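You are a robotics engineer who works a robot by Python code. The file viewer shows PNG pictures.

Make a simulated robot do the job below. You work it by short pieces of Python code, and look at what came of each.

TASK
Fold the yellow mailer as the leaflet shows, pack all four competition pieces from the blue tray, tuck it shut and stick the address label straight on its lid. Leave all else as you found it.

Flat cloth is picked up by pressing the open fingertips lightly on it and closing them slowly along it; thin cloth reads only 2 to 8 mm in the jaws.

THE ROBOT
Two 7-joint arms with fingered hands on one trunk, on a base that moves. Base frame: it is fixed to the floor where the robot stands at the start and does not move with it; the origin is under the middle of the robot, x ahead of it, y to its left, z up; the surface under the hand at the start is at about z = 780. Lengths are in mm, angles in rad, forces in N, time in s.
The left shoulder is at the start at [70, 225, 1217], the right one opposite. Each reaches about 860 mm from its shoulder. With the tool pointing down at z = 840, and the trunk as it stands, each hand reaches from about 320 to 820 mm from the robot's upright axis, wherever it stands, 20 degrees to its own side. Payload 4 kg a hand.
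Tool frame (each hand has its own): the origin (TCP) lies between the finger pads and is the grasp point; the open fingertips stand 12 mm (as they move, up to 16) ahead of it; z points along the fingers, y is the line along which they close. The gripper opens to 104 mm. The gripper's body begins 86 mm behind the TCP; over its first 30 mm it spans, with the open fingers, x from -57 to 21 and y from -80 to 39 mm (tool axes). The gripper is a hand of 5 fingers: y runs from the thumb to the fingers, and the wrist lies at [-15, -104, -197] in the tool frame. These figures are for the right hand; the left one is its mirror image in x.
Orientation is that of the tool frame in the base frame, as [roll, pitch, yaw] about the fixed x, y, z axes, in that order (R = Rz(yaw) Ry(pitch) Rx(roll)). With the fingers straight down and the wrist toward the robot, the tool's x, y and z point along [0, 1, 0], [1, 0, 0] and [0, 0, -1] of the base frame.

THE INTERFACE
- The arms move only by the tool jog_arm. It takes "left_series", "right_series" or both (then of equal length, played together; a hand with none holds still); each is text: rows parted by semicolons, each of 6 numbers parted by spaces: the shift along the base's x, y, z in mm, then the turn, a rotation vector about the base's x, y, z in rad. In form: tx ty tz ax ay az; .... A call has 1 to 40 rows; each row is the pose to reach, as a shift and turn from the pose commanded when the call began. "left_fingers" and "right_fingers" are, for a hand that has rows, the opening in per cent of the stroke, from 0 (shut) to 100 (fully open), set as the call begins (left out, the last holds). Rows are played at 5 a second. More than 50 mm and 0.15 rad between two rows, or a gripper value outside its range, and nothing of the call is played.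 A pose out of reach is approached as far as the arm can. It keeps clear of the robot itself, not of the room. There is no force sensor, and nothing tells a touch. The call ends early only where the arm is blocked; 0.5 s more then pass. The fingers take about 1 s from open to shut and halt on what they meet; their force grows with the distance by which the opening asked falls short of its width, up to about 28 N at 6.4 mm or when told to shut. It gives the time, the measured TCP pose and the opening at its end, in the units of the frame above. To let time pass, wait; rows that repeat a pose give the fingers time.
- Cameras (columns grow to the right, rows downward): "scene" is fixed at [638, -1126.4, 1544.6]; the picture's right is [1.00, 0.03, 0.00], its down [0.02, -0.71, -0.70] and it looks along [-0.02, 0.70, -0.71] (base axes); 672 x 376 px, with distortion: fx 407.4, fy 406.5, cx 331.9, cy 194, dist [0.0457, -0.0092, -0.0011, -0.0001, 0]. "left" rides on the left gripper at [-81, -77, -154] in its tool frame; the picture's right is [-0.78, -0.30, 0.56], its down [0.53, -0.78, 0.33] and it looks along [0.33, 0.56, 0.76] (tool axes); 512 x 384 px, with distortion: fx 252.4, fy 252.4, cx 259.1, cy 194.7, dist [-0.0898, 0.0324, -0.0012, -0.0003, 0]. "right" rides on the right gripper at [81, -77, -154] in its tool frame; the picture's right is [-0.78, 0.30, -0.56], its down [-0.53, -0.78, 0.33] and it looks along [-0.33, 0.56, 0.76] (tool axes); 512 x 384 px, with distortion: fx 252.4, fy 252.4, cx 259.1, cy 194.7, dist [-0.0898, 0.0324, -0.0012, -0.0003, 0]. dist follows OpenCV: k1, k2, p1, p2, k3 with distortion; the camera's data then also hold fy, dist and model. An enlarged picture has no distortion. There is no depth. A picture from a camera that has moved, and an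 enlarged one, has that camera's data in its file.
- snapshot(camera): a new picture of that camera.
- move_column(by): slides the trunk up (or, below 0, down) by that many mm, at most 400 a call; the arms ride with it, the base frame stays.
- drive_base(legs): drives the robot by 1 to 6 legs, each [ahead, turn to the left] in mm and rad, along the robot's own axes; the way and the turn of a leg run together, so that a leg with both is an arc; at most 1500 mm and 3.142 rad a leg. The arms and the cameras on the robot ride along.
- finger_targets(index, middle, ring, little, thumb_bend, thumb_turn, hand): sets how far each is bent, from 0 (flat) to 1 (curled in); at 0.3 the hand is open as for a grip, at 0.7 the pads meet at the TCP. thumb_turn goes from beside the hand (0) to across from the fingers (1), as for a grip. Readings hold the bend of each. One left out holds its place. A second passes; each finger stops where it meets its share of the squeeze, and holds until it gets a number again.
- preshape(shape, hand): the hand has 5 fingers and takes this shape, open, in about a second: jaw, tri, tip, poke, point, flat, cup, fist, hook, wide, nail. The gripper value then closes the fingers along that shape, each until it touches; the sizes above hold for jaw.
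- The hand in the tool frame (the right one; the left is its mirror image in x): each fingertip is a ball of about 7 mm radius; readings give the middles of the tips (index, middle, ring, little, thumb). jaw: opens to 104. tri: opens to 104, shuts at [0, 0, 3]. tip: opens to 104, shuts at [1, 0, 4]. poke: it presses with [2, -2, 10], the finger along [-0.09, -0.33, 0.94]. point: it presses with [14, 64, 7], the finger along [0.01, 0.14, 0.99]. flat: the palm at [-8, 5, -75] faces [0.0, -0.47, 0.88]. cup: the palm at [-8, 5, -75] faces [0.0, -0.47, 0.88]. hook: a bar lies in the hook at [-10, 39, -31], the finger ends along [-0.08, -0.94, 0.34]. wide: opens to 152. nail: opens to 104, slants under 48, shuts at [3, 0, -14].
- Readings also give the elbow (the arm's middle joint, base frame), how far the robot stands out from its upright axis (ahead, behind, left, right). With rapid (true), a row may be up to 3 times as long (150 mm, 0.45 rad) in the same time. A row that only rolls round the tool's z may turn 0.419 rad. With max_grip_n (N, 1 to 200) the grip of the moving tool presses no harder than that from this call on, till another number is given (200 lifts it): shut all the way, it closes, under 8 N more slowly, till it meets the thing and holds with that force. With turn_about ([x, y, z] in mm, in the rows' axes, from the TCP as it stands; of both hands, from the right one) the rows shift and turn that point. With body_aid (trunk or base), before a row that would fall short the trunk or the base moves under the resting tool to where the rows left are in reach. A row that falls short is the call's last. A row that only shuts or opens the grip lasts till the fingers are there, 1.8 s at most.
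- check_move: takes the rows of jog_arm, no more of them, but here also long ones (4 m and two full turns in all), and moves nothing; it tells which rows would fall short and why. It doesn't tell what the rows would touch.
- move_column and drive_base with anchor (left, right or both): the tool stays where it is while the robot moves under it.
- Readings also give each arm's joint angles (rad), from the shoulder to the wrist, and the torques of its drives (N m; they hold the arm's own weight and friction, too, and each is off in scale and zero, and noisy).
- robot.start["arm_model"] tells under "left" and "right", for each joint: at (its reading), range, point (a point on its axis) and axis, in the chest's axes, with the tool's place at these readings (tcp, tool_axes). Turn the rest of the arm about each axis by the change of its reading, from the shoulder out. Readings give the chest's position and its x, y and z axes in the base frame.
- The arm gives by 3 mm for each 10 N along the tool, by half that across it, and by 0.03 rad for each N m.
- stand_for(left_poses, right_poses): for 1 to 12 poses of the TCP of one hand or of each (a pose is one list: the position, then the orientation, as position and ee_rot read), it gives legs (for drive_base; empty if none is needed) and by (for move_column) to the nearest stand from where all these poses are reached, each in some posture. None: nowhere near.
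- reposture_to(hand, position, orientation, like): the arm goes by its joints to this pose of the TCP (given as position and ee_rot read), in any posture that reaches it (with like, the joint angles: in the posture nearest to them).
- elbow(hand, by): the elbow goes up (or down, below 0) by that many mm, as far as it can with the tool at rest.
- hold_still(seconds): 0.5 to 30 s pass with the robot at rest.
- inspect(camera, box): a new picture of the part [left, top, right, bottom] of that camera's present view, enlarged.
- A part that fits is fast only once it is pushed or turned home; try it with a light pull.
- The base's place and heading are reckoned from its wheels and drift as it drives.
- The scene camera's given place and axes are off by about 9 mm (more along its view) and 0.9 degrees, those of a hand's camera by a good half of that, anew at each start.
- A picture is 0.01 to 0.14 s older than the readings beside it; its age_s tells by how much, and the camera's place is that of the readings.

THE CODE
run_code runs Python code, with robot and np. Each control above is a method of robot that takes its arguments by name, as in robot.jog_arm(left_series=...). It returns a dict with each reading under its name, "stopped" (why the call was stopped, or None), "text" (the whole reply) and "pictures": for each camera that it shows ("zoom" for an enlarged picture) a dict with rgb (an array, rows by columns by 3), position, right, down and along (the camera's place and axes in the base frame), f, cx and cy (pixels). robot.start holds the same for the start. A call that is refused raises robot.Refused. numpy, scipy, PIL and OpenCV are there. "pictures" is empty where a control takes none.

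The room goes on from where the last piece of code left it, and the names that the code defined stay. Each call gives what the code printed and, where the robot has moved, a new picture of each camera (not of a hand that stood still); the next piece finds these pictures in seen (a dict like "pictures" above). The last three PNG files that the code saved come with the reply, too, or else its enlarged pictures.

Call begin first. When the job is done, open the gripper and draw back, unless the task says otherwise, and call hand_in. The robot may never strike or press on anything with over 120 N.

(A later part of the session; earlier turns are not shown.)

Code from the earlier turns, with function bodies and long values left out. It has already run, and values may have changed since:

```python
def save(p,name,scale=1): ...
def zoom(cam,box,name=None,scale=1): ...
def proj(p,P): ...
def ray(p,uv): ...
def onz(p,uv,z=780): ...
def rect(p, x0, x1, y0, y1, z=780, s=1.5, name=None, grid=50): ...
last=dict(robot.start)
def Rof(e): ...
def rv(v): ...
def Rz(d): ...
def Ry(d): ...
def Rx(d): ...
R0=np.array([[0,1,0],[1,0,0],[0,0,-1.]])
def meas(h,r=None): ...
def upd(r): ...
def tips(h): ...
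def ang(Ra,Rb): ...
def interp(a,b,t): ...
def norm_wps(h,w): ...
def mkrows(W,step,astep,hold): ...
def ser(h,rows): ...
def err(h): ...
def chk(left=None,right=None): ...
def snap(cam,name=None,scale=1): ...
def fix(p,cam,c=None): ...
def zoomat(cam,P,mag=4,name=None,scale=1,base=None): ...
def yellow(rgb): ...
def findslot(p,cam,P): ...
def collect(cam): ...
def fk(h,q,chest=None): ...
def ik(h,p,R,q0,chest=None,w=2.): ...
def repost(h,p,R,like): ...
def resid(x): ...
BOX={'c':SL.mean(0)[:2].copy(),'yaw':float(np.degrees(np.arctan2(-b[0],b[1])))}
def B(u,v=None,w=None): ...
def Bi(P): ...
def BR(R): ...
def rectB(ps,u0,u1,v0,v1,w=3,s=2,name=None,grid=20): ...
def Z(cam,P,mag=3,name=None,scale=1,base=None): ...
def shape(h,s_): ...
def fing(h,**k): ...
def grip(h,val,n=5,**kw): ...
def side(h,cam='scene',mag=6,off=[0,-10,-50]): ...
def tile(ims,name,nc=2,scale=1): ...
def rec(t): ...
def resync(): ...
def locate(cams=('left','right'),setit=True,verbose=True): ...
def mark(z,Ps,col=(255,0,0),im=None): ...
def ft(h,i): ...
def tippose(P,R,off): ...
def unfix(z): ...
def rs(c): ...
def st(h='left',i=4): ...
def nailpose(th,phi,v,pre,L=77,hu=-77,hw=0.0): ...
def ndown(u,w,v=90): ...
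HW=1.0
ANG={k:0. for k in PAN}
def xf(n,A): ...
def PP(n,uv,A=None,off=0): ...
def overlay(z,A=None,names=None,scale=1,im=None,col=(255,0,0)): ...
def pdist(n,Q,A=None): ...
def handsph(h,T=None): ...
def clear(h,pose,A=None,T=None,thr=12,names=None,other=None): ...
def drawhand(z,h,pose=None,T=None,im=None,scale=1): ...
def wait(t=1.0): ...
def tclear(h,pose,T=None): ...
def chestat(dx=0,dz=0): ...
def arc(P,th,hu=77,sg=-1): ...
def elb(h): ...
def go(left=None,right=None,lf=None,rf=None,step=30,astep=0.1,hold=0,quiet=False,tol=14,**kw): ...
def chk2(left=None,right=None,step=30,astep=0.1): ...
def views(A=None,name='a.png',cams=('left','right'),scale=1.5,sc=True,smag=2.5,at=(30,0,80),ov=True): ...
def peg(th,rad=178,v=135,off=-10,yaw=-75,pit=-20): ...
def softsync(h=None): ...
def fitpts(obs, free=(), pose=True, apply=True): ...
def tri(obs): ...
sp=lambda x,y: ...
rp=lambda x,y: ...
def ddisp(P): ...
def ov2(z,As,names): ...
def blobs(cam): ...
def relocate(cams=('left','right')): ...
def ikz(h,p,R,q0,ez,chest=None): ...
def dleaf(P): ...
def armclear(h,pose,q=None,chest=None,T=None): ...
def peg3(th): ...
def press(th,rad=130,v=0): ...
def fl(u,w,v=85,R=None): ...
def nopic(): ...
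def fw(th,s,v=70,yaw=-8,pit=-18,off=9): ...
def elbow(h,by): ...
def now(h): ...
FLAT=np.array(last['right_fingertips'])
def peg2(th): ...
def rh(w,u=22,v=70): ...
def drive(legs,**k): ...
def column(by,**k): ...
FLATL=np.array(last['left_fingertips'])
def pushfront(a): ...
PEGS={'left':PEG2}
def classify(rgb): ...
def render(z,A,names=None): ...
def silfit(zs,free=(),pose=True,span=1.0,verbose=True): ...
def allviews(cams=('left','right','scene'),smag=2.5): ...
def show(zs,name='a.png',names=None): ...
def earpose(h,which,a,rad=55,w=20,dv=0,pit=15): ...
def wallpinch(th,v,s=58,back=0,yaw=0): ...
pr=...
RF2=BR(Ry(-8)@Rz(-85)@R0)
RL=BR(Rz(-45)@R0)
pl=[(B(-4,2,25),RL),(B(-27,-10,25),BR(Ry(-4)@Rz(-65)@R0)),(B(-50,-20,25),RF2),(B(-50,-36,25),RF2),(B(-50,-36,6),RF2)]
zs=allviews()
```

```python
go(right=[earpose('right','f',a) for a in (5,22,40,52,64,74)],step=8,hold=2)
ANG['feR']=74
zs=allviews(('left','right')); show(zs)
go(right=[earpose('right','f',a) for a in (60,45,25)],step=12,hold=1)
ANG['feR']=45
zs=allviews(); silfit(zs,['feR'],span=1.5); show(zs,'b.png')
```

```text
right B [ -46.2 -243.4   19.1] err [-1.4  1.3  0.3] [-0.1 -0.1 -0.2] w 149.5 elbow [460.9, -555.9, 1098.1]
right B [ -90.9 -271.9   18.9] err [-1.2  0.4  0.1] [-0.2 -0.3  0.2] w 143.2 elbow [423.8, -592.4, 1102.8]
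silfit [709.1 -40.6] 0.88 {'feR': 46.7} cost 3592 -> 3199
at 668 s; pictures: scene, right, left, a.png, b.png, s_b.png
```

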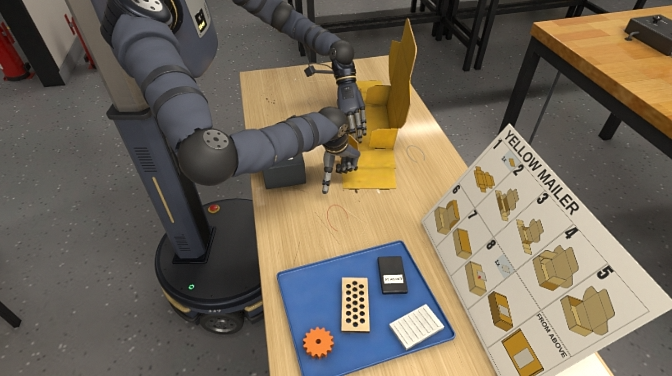

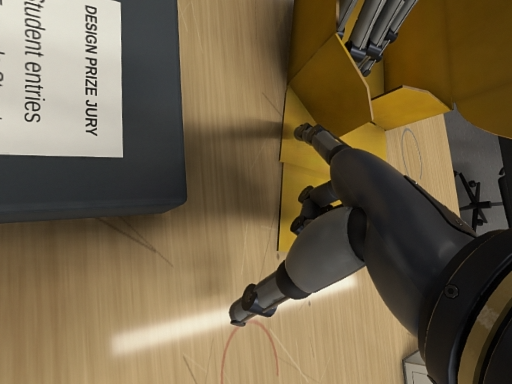

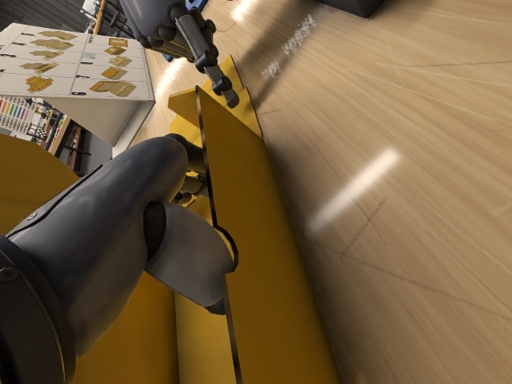

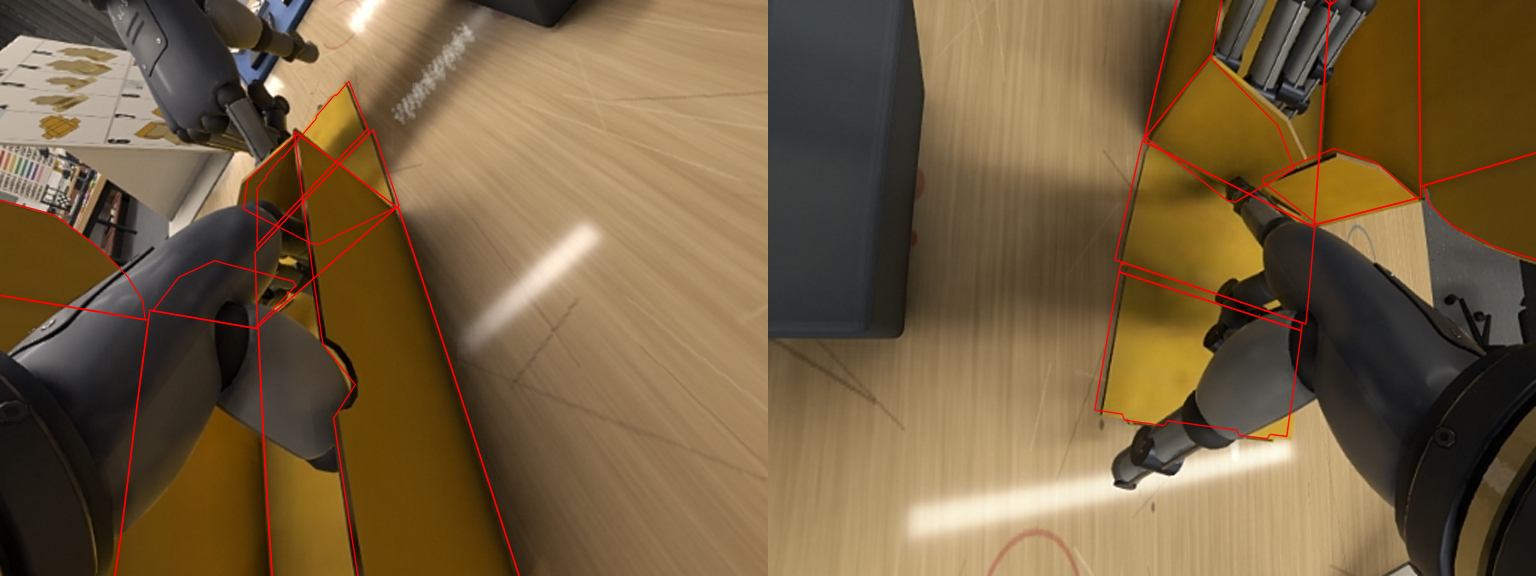

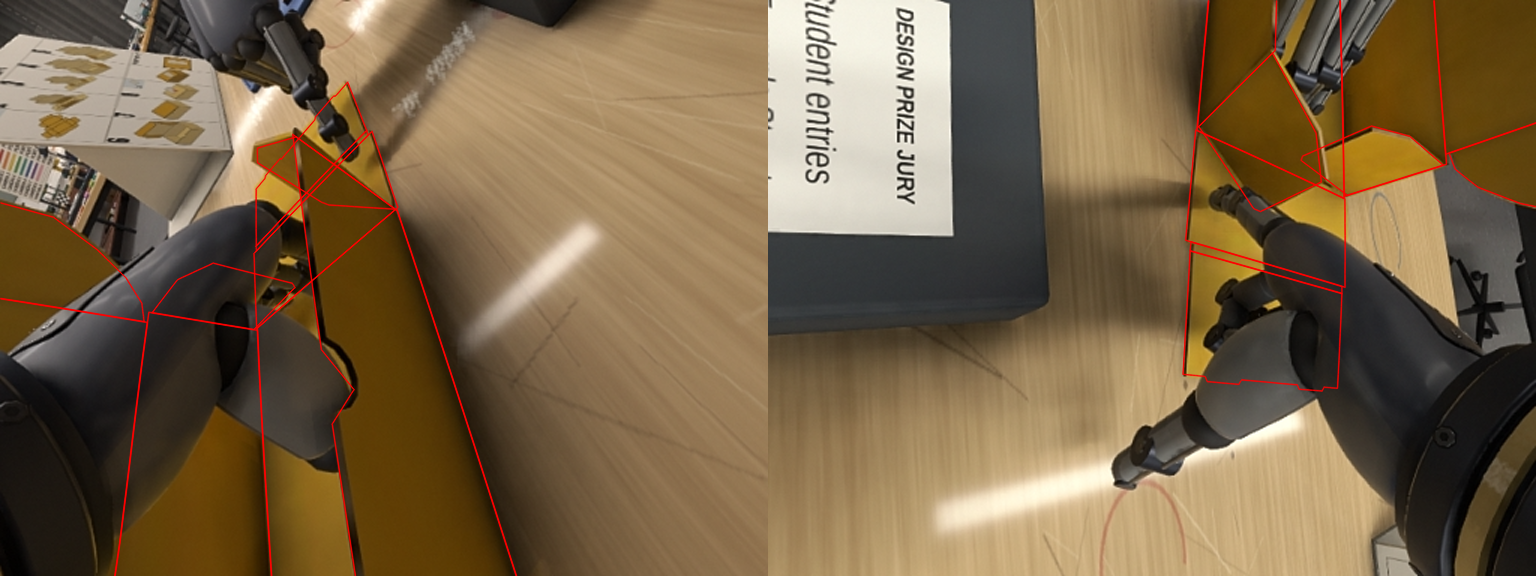

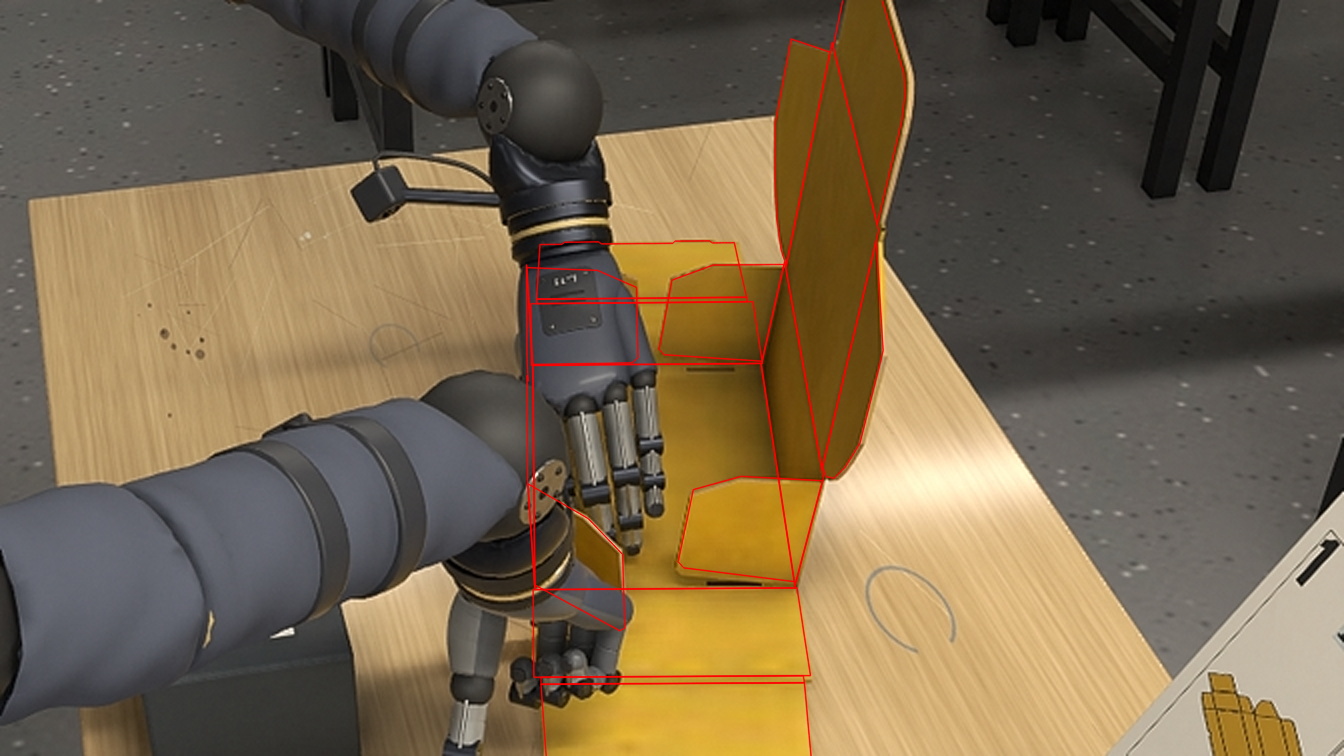

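```python
RF2=BR(Ry(-8)@Rz(-85)@R0)
print(clear('left',(B(-50,22,6),RF2)))
for a in (50,80,104,124,132):
    print(a, clear('right',earpose('right','f',a),A={'feR':a},T=PEGS['right'],other=((B(-50,22,6),RF2),None)), '|', clear('left',(B(-50,22,6),RF2),A={'feR':a+3},names=['feR']))
go(left=[(B(-50,-36,22),RF2),(B(-50,22,22),RF2),(B(-50,22,6),RF2)],step=12,hold=2)
go(right=[earpose('right','f',a) for a in (40,52,65,80,92,104,114,124,132)],step=8,hold=3)
ANG['feR']=132
zs=allviews(('left','right')); show(zs)
go(right=[earpose('right','f',a) for a in (118,100,80)]+[earpose('right','f',75,dv=30,w=30)],step=12,hold=1)
ANG['feR']=93
zs=allviews(); silfit(zs,['feR'],span=1.5); show(zs,'b.png')
```

```text
base:index2 -7+ | front:thumb0 2+ | table:index2 -4
50 feR:index2 -1- | sideR:index2 10+ | table:index2 -4
80 feR:index2 -0- | sideR:index2 10+ | table:index2 -4
104 base:index2 10+ | feR:index2 0- | sideR:index2 11+ | table:index2 -4
124 base:index2 10+ | feR:index2 1- | HAND index2-middle1 39 | table:index2 -4
132 base:index2 10+ | feR:index2 1- | HAND index2-middle1 32 | table:index2 -4
left B [-50.2  23.2  11.1] err [-0.2  1.2  5.1] [-0.6 -0.3 -0.2] w 101.1 elbow [412.2, 303.0, 1009.5]
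right B [ -46.9 -190.9   19.3] err [-1.7  0.4  0.5] [-0.1 -0.4 -0.1] w 145.7 elbow [487.6, -527.6, 1086.7]
right B [ -44.9 -273.8   28.4] err [-0.7  0.  -0.4] [-0.  -0.2 -0.1] w 143.5 elbow [452.8, -574.4, 1107.6]
silfit [709.1 -40.6] 0.88 {'feR': 86.2} cost 2928 -> 2827
at 680 s; pictures: scene, right, left, a.png, b.png, s_b.png
```

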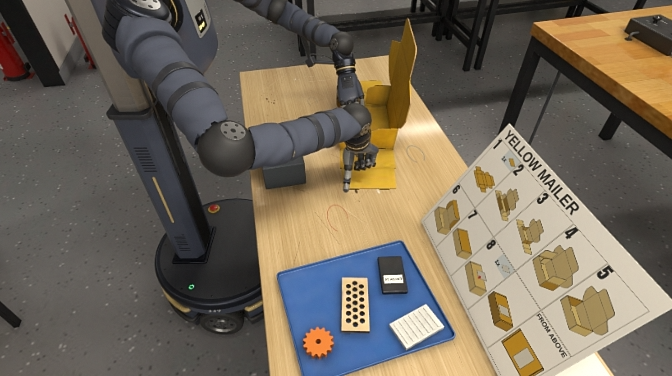

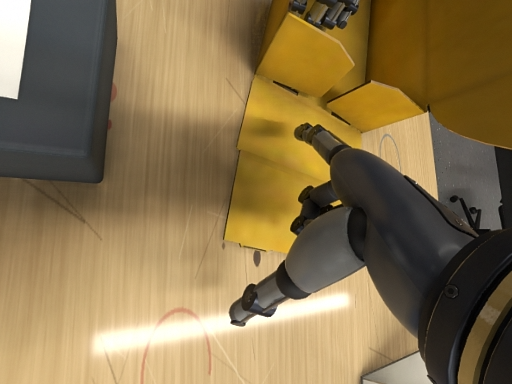

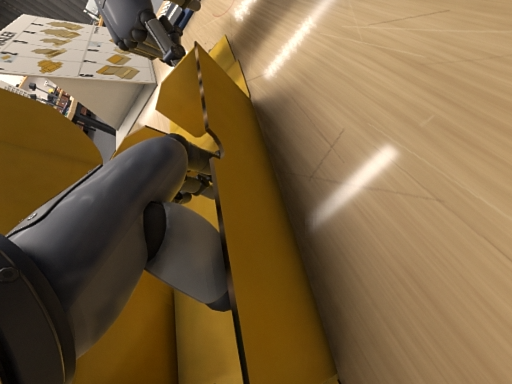

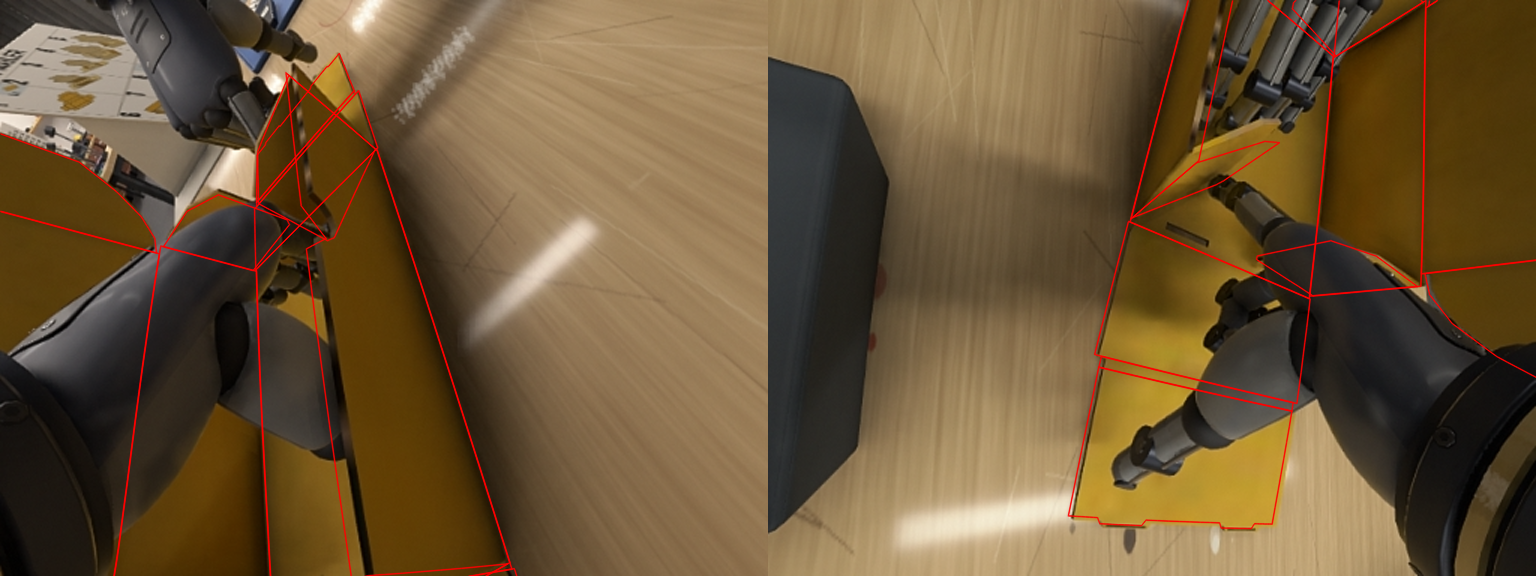

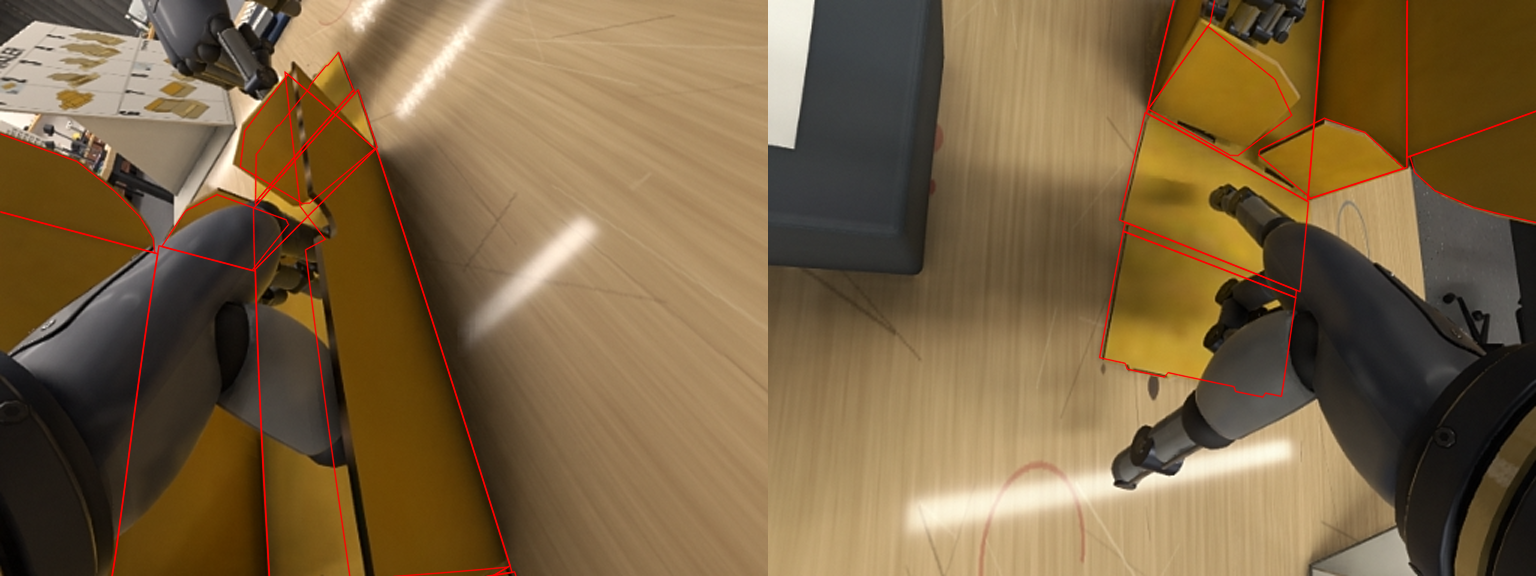

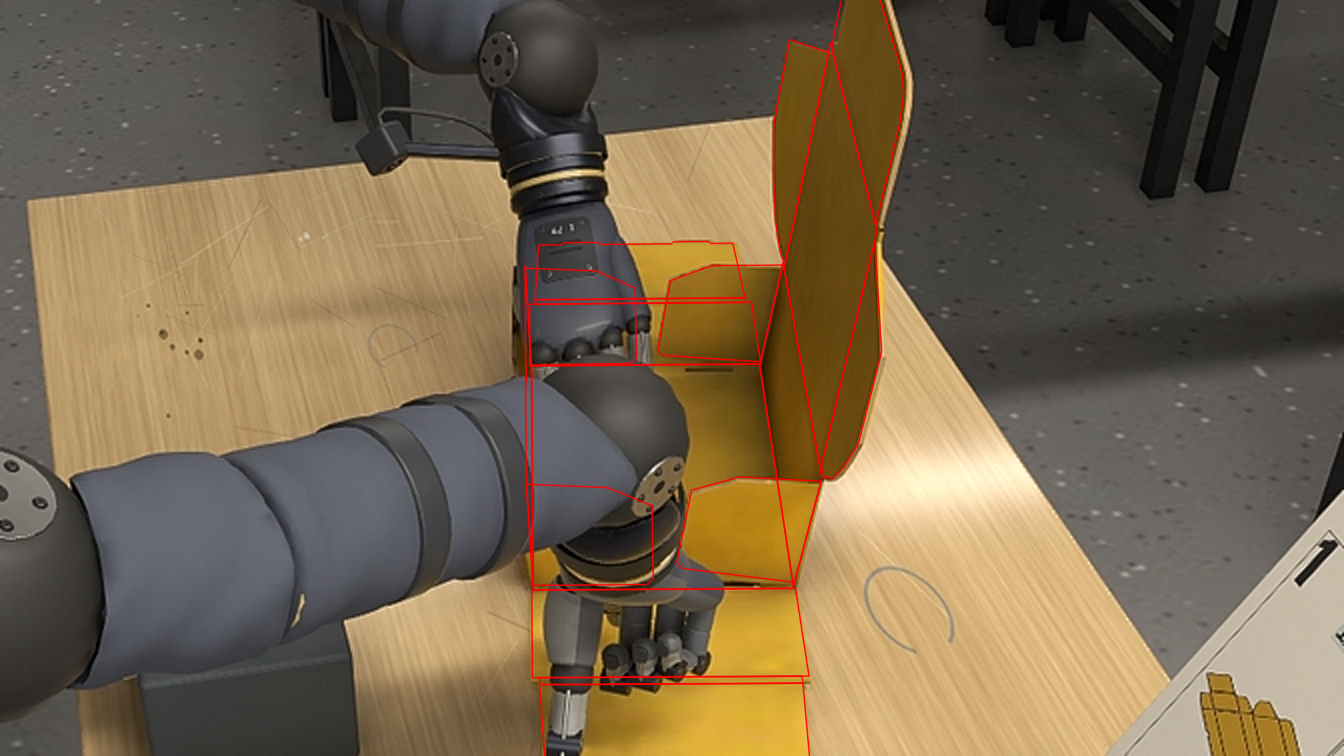

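```python
RF2=BR(Ry(-8)@Rz(-85)@R0)
go(left=[(B(-40,22,14),RF2),(B(-35,22,60),RF2),(B(-35,22,130),RF2),(B(-80,60,170),BR(Rz(-30)@R0))],right=[earpose('right','f',75,dv=70,w=120)],step=20)
ANG['feR']=93
zs=allviews(); silfit(zs,['back','lid'],span=1); show(zs)
print(FLAT,FLATL,PEGS)
```

```text
left B [-81.1  61.1 170.7] err [-1.1  1.   0.7] [-0.3 -0.1 -0.1] w 97.9 elbow [404.9, 339.0, 1042.3]
right B [ -43.9 -314.5  118.4] err [ 0.3 -0.6 -0.4] [ 0.1 -0.1  0.1] w 143.5 elbow [432.2, -602.8, 1148.1]
silfit [709.9 -40.6] 0.63 {'back': 83.2, 'lid': 1.1} cost 3216 -> 3110
[[ 11.6  95.7 -25. ]
 [ -9.2 106.6 -20.7]
 [-33.1  98.1 -24.1]
 [-55.3  74.8 -35.9]
 [ 42.7  56.3 -46.5]] [[-12.   96.2 -25.8]
 [ 11.2 105.8 -19.4]
 [ 32.9  96.3 -23.3]
 [ 54.8  75.  -35.9]
 [-40.4  57.1 -47.7]] {'left': array([[-12.3,  96.4, -25. ],
       [  9.2,  -4.6, -47. ],
       [ 24.7,  -7.8, -54.7],
       [ 36.8,  -8.2, -61.7],
       [  0.3, -58.4,   2.2]]), 'right': array([[ 12. ,  99. , -27.8],
       [ -9.6,  -3.4, -47.4],
       [-24.6,  -7.8, -55.8],
       [-37. ,  -7.9, -62.3],
       [  0.6, -60.8,   1.8]])}
at 686 s; pictures: scene, right, left, a.png, s_a.png
```

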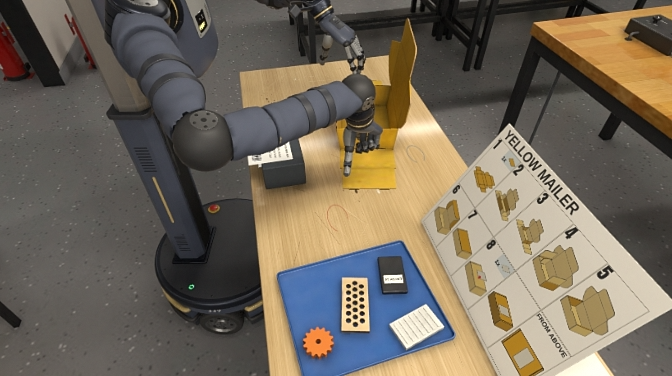

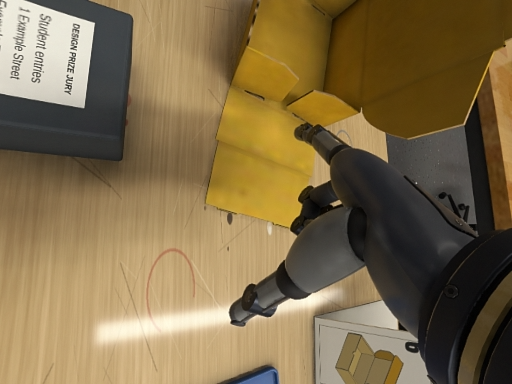

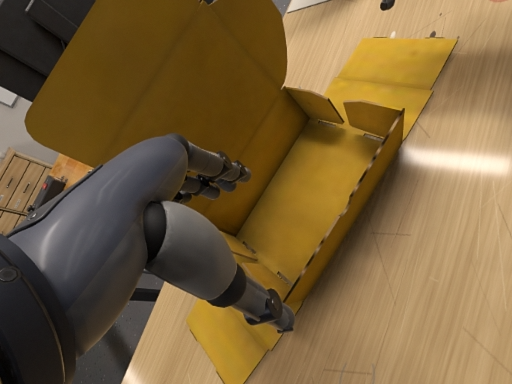

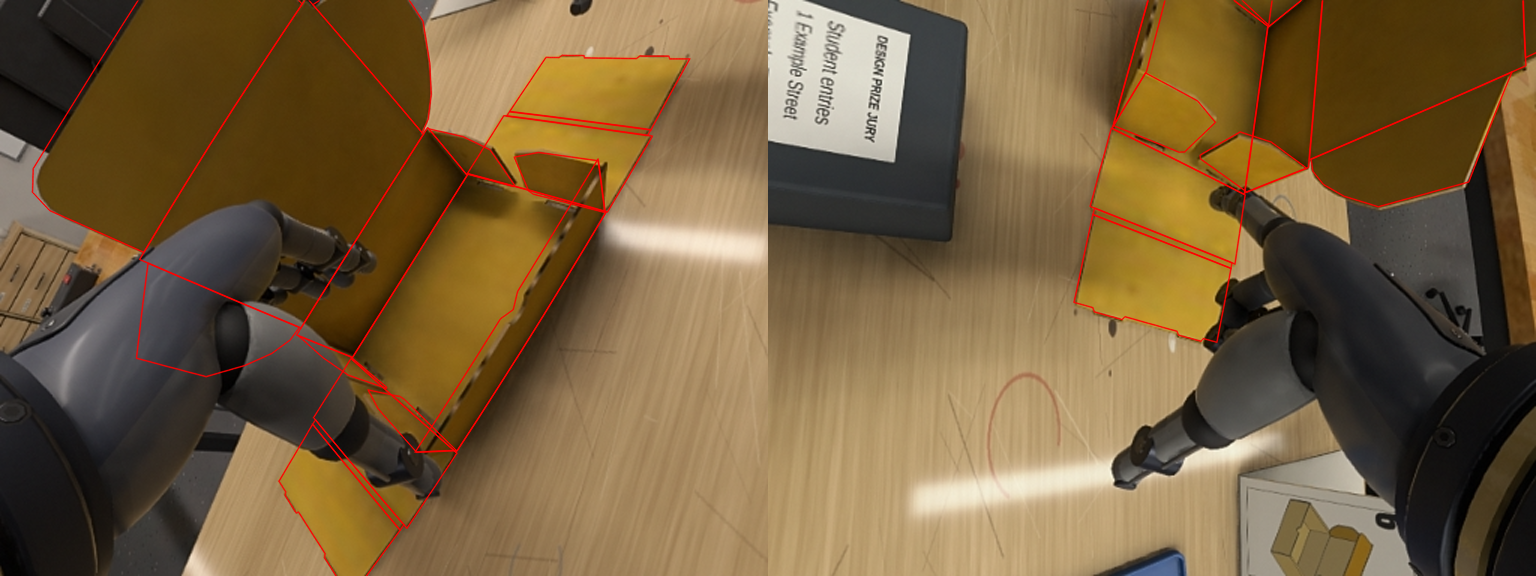

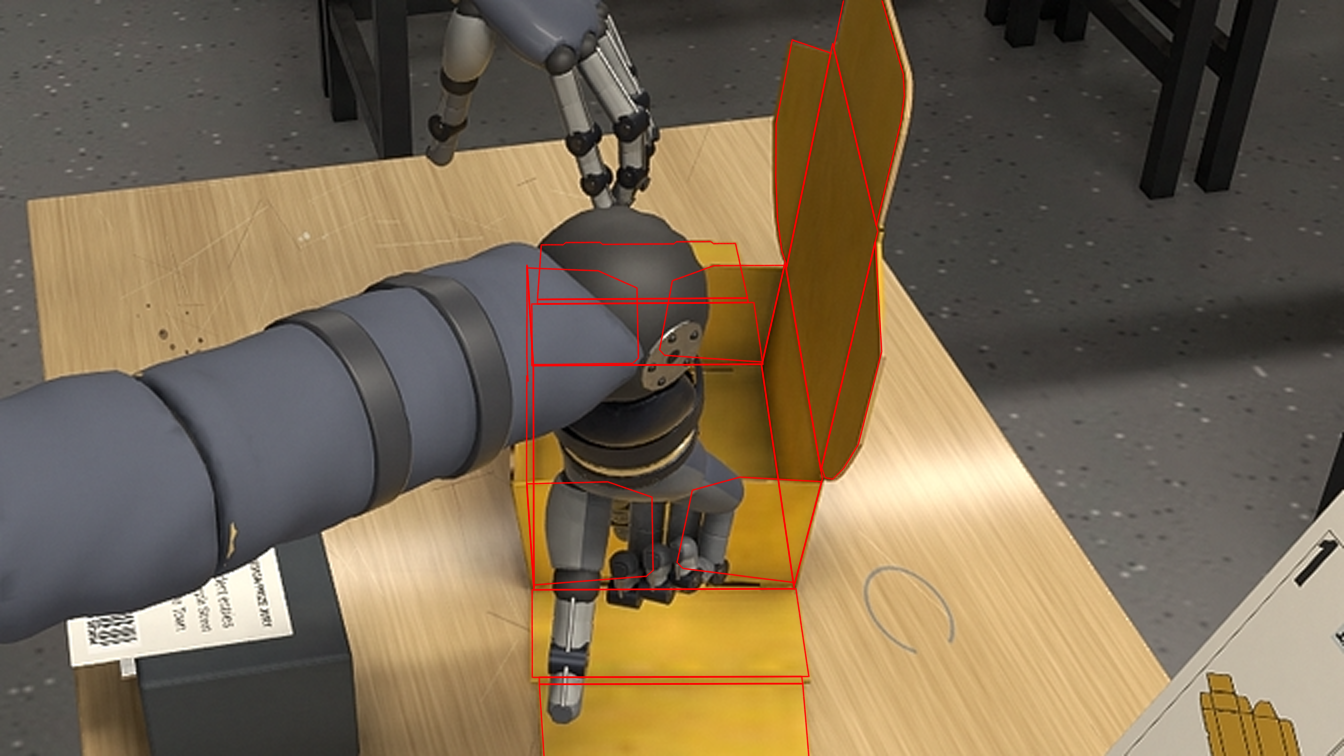

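```python
ANG['front']=81
FL={'right':FLAT,'left':FLATL}
def sidepose(h,th,s=140,u=-25,yaw=75,pit=-18,off=9,dw=0,dv=0):
    sv=1 if h=='left' else -1; t=np.radians(th)
    P=np.array([u,sv*(121+s*np.cos(t)+off*np.sin(t)+dv),HW+s*np.sin(t)-off*np.cos(t)+dw])
    return tippose(B(P),BR(Rz(-sv*yaw)@Ry(pit)@R0),FL[h][1])
def tipat(h,u,v,w,yaw=75,pit=-18):
    sv=1 if h=='left' else -1
    return tippose(B(u,sv*v,w),BR(Rz(-sv*yaw)@Ry(pit)@R0),FL[h][1])
for yaw in (60,75,85):
  for pit in (-18,-10):
    print('yaw',yaw,pit)
    for p in [tipat('right',-30,300,10,yaw,pit),tipat('right',-30,265,10,yaw,pit),sidepose('right',45,yaw=yaw,pit=pit),sidepose('right',90,yaw=yaw,pit=pit)]:
        print('   ',clear('right',p,T=FLAT,names=['base']),armclear('right',p,T=FLAT))
print(robot.start['arm_model']['right'])
```

```text
yaw 60 -18
    table:middle2 4 ik 0 q4 1.45 q6 -0.69 elbow [ 299. -615. 1050.] disp: hand 80 fore 206 leaf 131
    table:middle2 4 ik 0 q4 1.53 q6 -0.60 elbow [ 304. -612. 1045.] disp: hand 63 fore 173 leaf 147
     ik 0 q4 1.81 q6 -0.43 elbow [ 328. -638. 1112.] disp: hand 67 fore 167 leaf 189
     ik 0 q4 2.02 q6 -0.37 elbow [ 373. -623. 1113.] disp: hand 98 fore 136 leaf 268
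yaw 60 -10
    table:middle2 4 ik 0 q4 1.56 q6 -0.56 elbow [ 324. -633. 1097.] disp: hand 80 fore 201 leaf 131
    table:middle2 4 ik 0 q4 1.63 q6 -0.49 elbow [ 332. -629. 1092.] disp: hand 63 fore 169 leaf 148
     ik 0 q4 1.88 q6 -0.46 elbow [ 345. -642. 1141.] disp: hand 72 fore 178 leaf 191
     ik 0 q4 2.07 q6 -0.59 elbow [ 385. -620. 1119.] disp: hand 113 fore 163 leaf 271
yaw 75 -18
    table:middle2 4 ik 0 q4 1.16 q6 -1.04 elbow [ 352. -596. 1042.] disp: hand 98 fore 234 leaf 122
    table:middle2 4 ik 0 q4 1.26 q6 -0.96 elbow [ 352. -593. 1038.] disp: hand 77 fore 209 leaf 138
     ik 0 q4 1.56 q6 -0.84 elbow [ 357. -618. 1086.] disp: hand 76 fore 202 leaf 182
     ik 0 q4 1.79 q6 -0.69 elbow [ 390. -607. 1091.] disp: hand 113 fore 165 leaf 234
yaw 75 -10
    table:middle2 4 ik 0 q4 1.31 q6 -0.93 elbow [ 358. -612. 1073.] disp: hand 98 fore 236 leaf 123
    table:middle2 4 ik 0 q4 1.39 q6 -0.86 elbow [ 362. -609. 1070.] disp: hand 77 fore 204 leaf 141
     ik 0 q4 1.65 q6 -0.81 elbow [ 368. -625. 1113.] disp: hand 79 fore 209 leaf 186
     ik 0 q4 1.84 q6 -0.75 elbow [ 405. -608. 1114.] disp: hand 119 fore 187 leaf 245
yaw 85 -18
    table:middle2 4 ik 0 q4 0.93 q6 -1.28 elbow [ 394. -570. 1035.] disp: hand 112 fore 228 leaf 116
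    table:middle2 4 ik 0 q4 1.04 q6 -1.19 elbow [ 391. -570. 1032.] disp: hand 90 fore 216 leaf 126
     ik 0 q4 1.37 q6 -1.09 elbow [ 387. -598. 1071.] disp: hand 84 fore 223 leaf 166
     ik 0 q4 1.61 q6 -0.93 elbow [ 412. -586. 1076.] disp: hand 119 fore 188 leaf 204
yaw 85 -10
    table:middle2 4 ik 0 q4 1.11 q6 -1.16 elbow [ 390. -590. 1060.] disp: hand 111 fore 246 leaf 118
    table:middle2 4 ik 0 q4 1.20 q6 -1.09 elbow [ 391. -588. 1057.] disp: hand 89 fore 221 leaf 133
     ik 0 q4 1.47 q6 -1.05 elbow [ 394. -607. 1096.] disp: hand 86 fore 230 leaf 175
     ik 0 q4 1.68 q6 -0.95 elbow [ 425. -590. 1100.] disp: hand 123 fore 207 leaf 218
{'at': [-0.22742, 2.53614, -0.46914, 2.11377, 0.97808, 0.02478, 1.41633], 'range': [[-1.15192, 2.96706], [-0.40143, 2.56563], [-2.56563, 2.56563], [0.03491, 2.51327], [-2.86234, 2.86234], [-2.00713, 2.00713], [-3.00197, 3.00197]], 'point': [[69.8, -154.8, 0.1], [69.8, -224.8, 0.1], [88.1, -281.2, 79.4], [147.2, -420.0, 255.5], [218.1, -436.0, 185.1], [344.3, -441.2, 16.3], [377.4, -441.2, -27.6]], 'axis': [[0.0, -1.0, 0.0001], [-0.9743, 0.0, 0.2253], [0.1853, -0.569, 0.8012], [0.5548, 0.7335, 0.3926], [0.5987, -0.0244, -0.8006], [0.7891, -0.1537, 0.5948], [0.6019, 0.0, -0.7986]], 'slides': [False, False, False, False, False, False, False], 'tcp': [448.8, -426.2, -180.9], 'tool_axes': [[-0.0001, 1.0, 0.0], [1.0, 0.0001, 0.0001], [0.0001, 0.0, -1.0]]}
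at 686 s; pictures: none, as the robot has not moved
```

```python
def tilt(pose,al):
    # rigid tilt of the box about its back edge, front up
    o=B(77,0,0); Rb=BR(np.eye(3)); Rw=Rb@Ry(al)@Rb.T
    return (o+Rw@(pose[0]-o),Rw@pose[1])
pp=wallpinch(81,-35)
print(chk2(left=[wallpinch(81,-35,back=60),pp,tilt(pp,7),tilt(pp,15)]))
for p in (wallpinch(81,-35,back=60),pp,tilt(pp,15)): print(armclear('left',p))
print(chk2(right=[tipat('right',-30,305,90,80),tipat('right',-30,305,11,80),tipat('right',-30,262,10,80)]))
shape('right','flat'); shape('left','tri')
go(right=[tipat('right',-30,305,90,80),tipat('right',-30,305,14,80)],left=[wallpinch(81,-35,back=60)],lf=45,step=20,hold=2)
print(np.array(last['right_fingertips']),np.array(last['left_fingertips']))
print(Bi(tips('right')))
zs=allviews(); show(zs)
```

```text
every row is in reach
ik 0 q4 2.17 q6 -1.76 elbow [419. 218. 960.] disp: hand 116 fore 202 leaf 402
ik 0 q4 2.04 q6 -1.58 elbow [392. 223. 945.] disp: hand 105 fore 153 leaf 390
ik 0 q4 1.95 q6 -1.74 elbow [452. 210. 984.] disp: hand 128 fore 213 leaf 385
every row is in reach
left B [-97.  -32.7 117.2] err [-1.6  2.2 -0.3] [-0.1 -0.1 -0.1] w 45.9 elbow [420.2, 222.5, 960.5]
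right B [ -56.4 -396.9  -38.5] err [-0.9  0.   0.1] [ 0.1 -0.  -0.2] w 96.0 elbow [381.3, -595.4, 1063.8]
[[ 12.1  95.5 -24.4]
 [-11.  105.5 -19.4]
 [-32.5  98.  -23.8]
 [-54.9  75.2 -37.7]
 [ 39.5  56.8 -47.2]] [[ -9.1  29.5   3.9]
 [  9.   29.7   3.7]
 [ 25.4  -7.4 -55.3]
 [ 37.2  -7.9 -61.2]
 [  0.3 -32.3   2.3]]
[[ -53.6 -312.9   14.3]
 [ -28.9 -306.1   12.7]
 [  -9.2 -318.3   14.5]
 [   8.2 -347.8   20.7]
 [ -88.3 -351.2   24. ]]
at 693 s; pictures: scene, right, left, a.png, s_a.png
```

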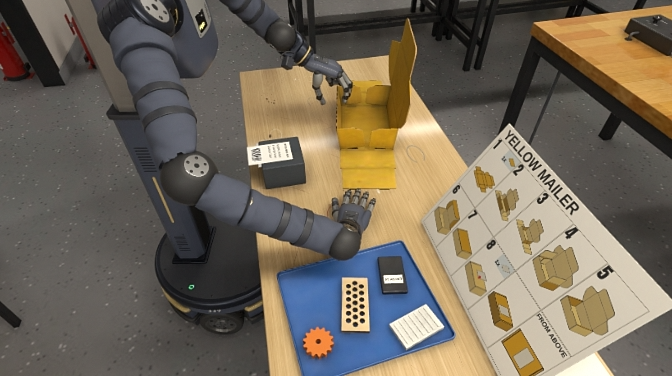

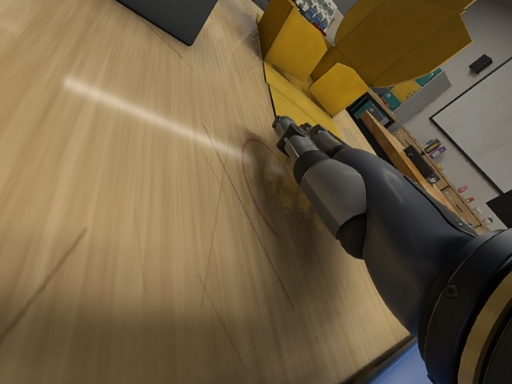

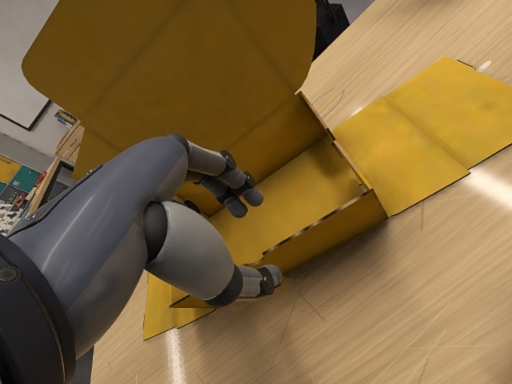

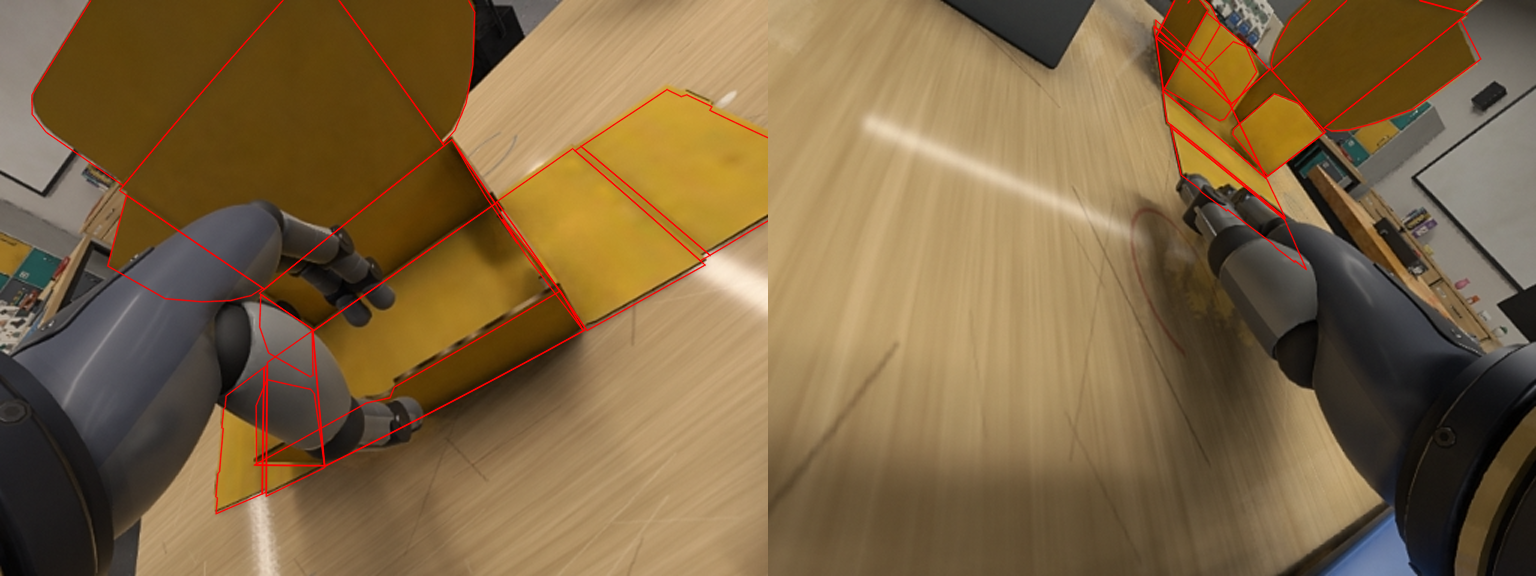

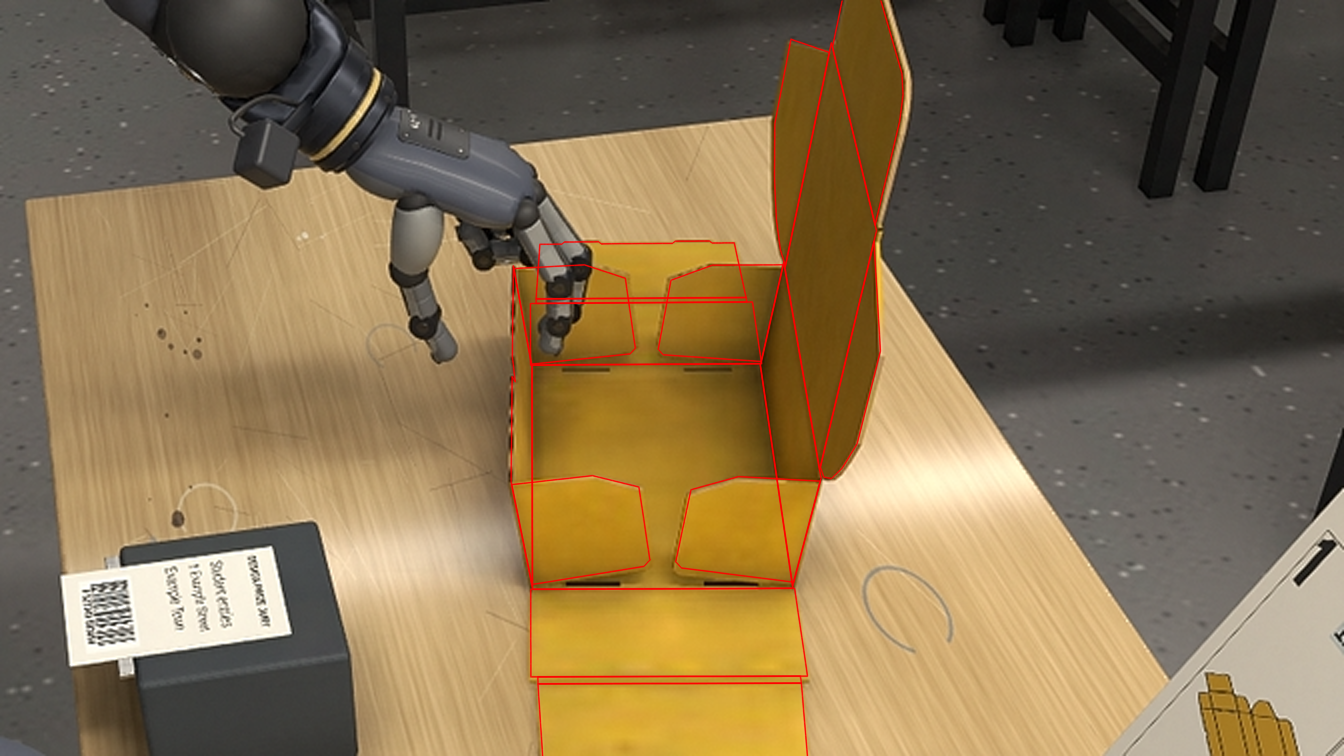

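```python
pp=wallpinch(81,-35)
go(left=[pp],step=12,hold=1)
grip('left',0,n=7,max_grip_n=18); print('w',last['left_width'])
go(left=[tilt(pp,a) for a in (3,6,9,12,15)],step=8,hold=2)
views(ov=False)
```

```text
left B [-87.2 -33.2  57. ] err [-1.2  1.7 -1.3] [-0.1 -0.1 -0.1] w 45.9 elbow [399.6, 228.9, 953.2]
w 0.0
left B [-66.2 -34.4  99.7] err [-0.7  0.6  1.2] [ 0.  -0.1 -0.2] w 0.0 elbow [443.1, 204.3, 974.8]
at 701 s; pictures: scene, left, a.png, s_a.png
```

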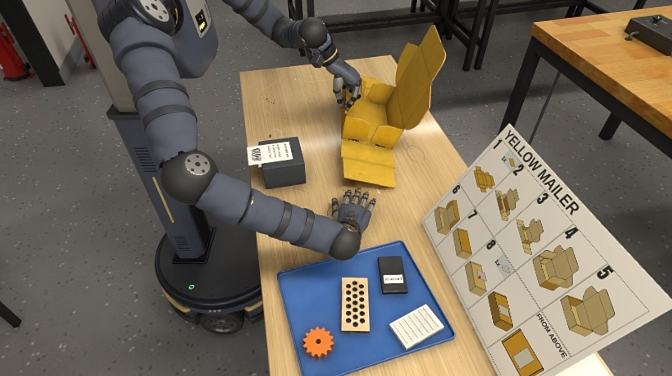

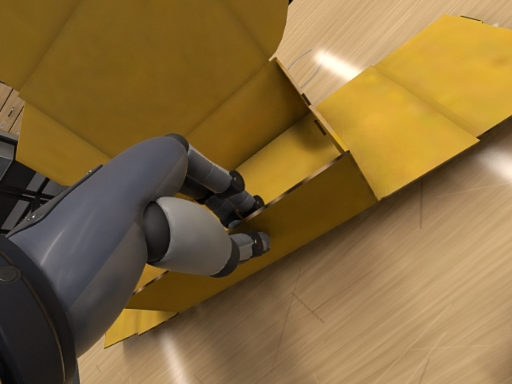

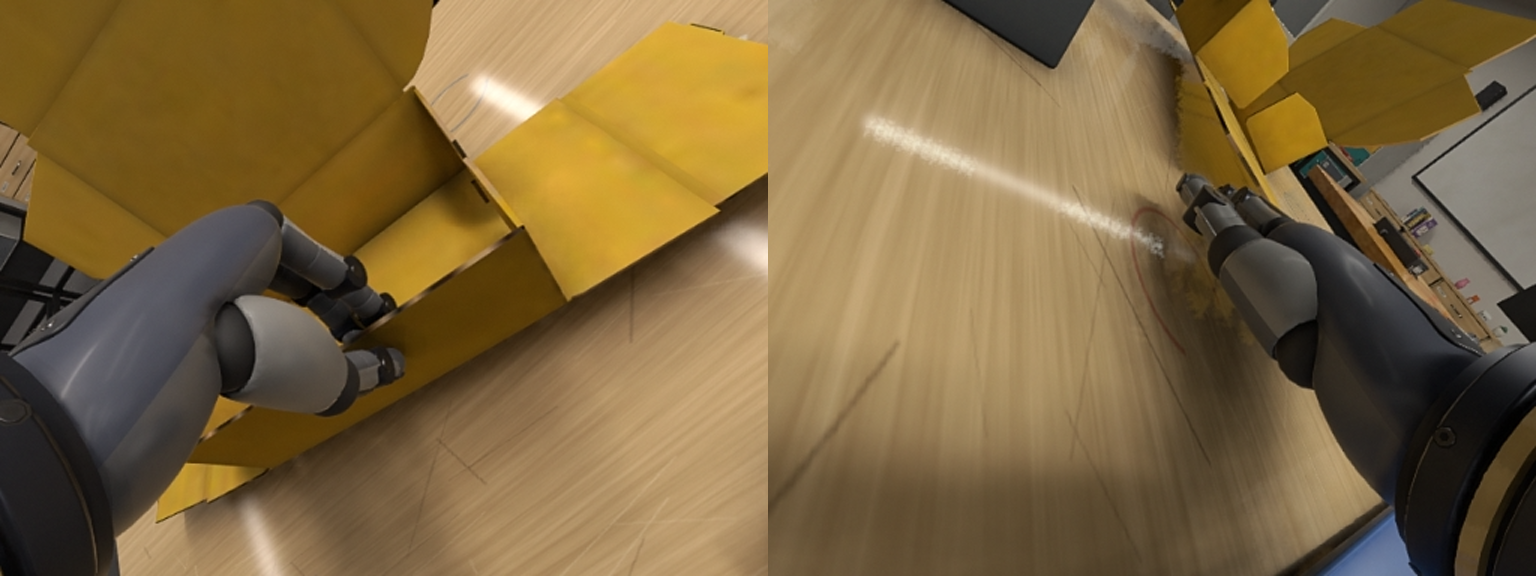

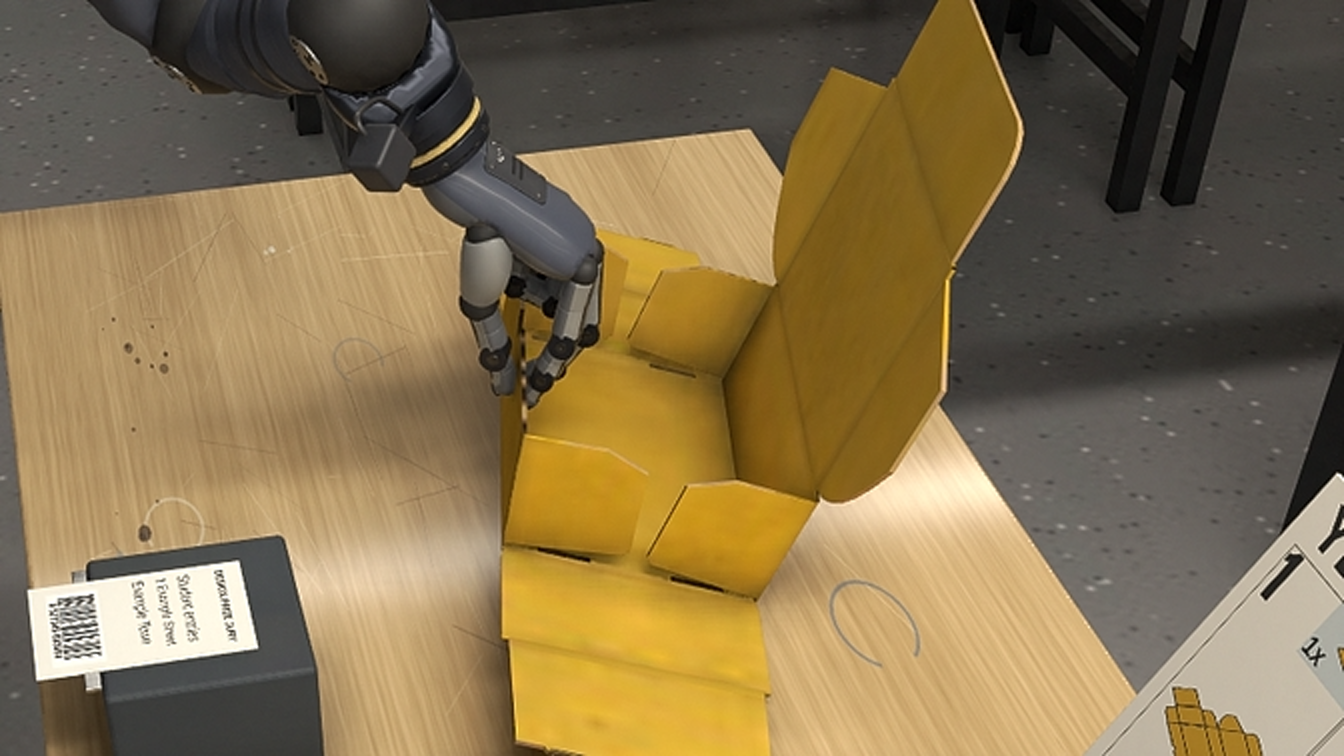

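```python
go(right=[tipat('right',-36,300,11,80),tipat('right',-36,262,11,80)],step=8,hold=1)
print(Bi(tips('right')))
pp=wallpinch(81,-35)
go(left=[tilt(pp,a) for a in (12,9,6,3,1)],step=8,hold=1)
grip('left',45,n=5)
go(left=[wallpinch(81,-35,back=65)],step=15)
views()
```

```text
right B [ -61.6 -353.8  -40.8] err [-0.   0.1  0.8] [ 0.1 -0.  -0.3] w 96.0 elbow [381.5, -597.4, 1062.7]
[[ -58.5 -269.8   12. ]
 [ -33.8 -263.1   10.4]
 [ -14.2 -275.3   12.2]
 [   3.2 -304.9   18.4]
 [ -93.4 -308.    21.7]]
left B [-86.2 -33.8  60.8] err [-1.1  1.2 -0.3] [ 0.1 -0.1  0. ] w 0.0 elbow [404.9, 225.8, 954.4]
left B [-95.3 -33.6 122.2] err [ 0.9  1.5 -0.3] [ 0.2 -0.1 -0. ] w 46.7 elbow [425.2, 219.5, 963.1]
at 709 s; pictures: scene, right, left, a.png, s_a.png
```

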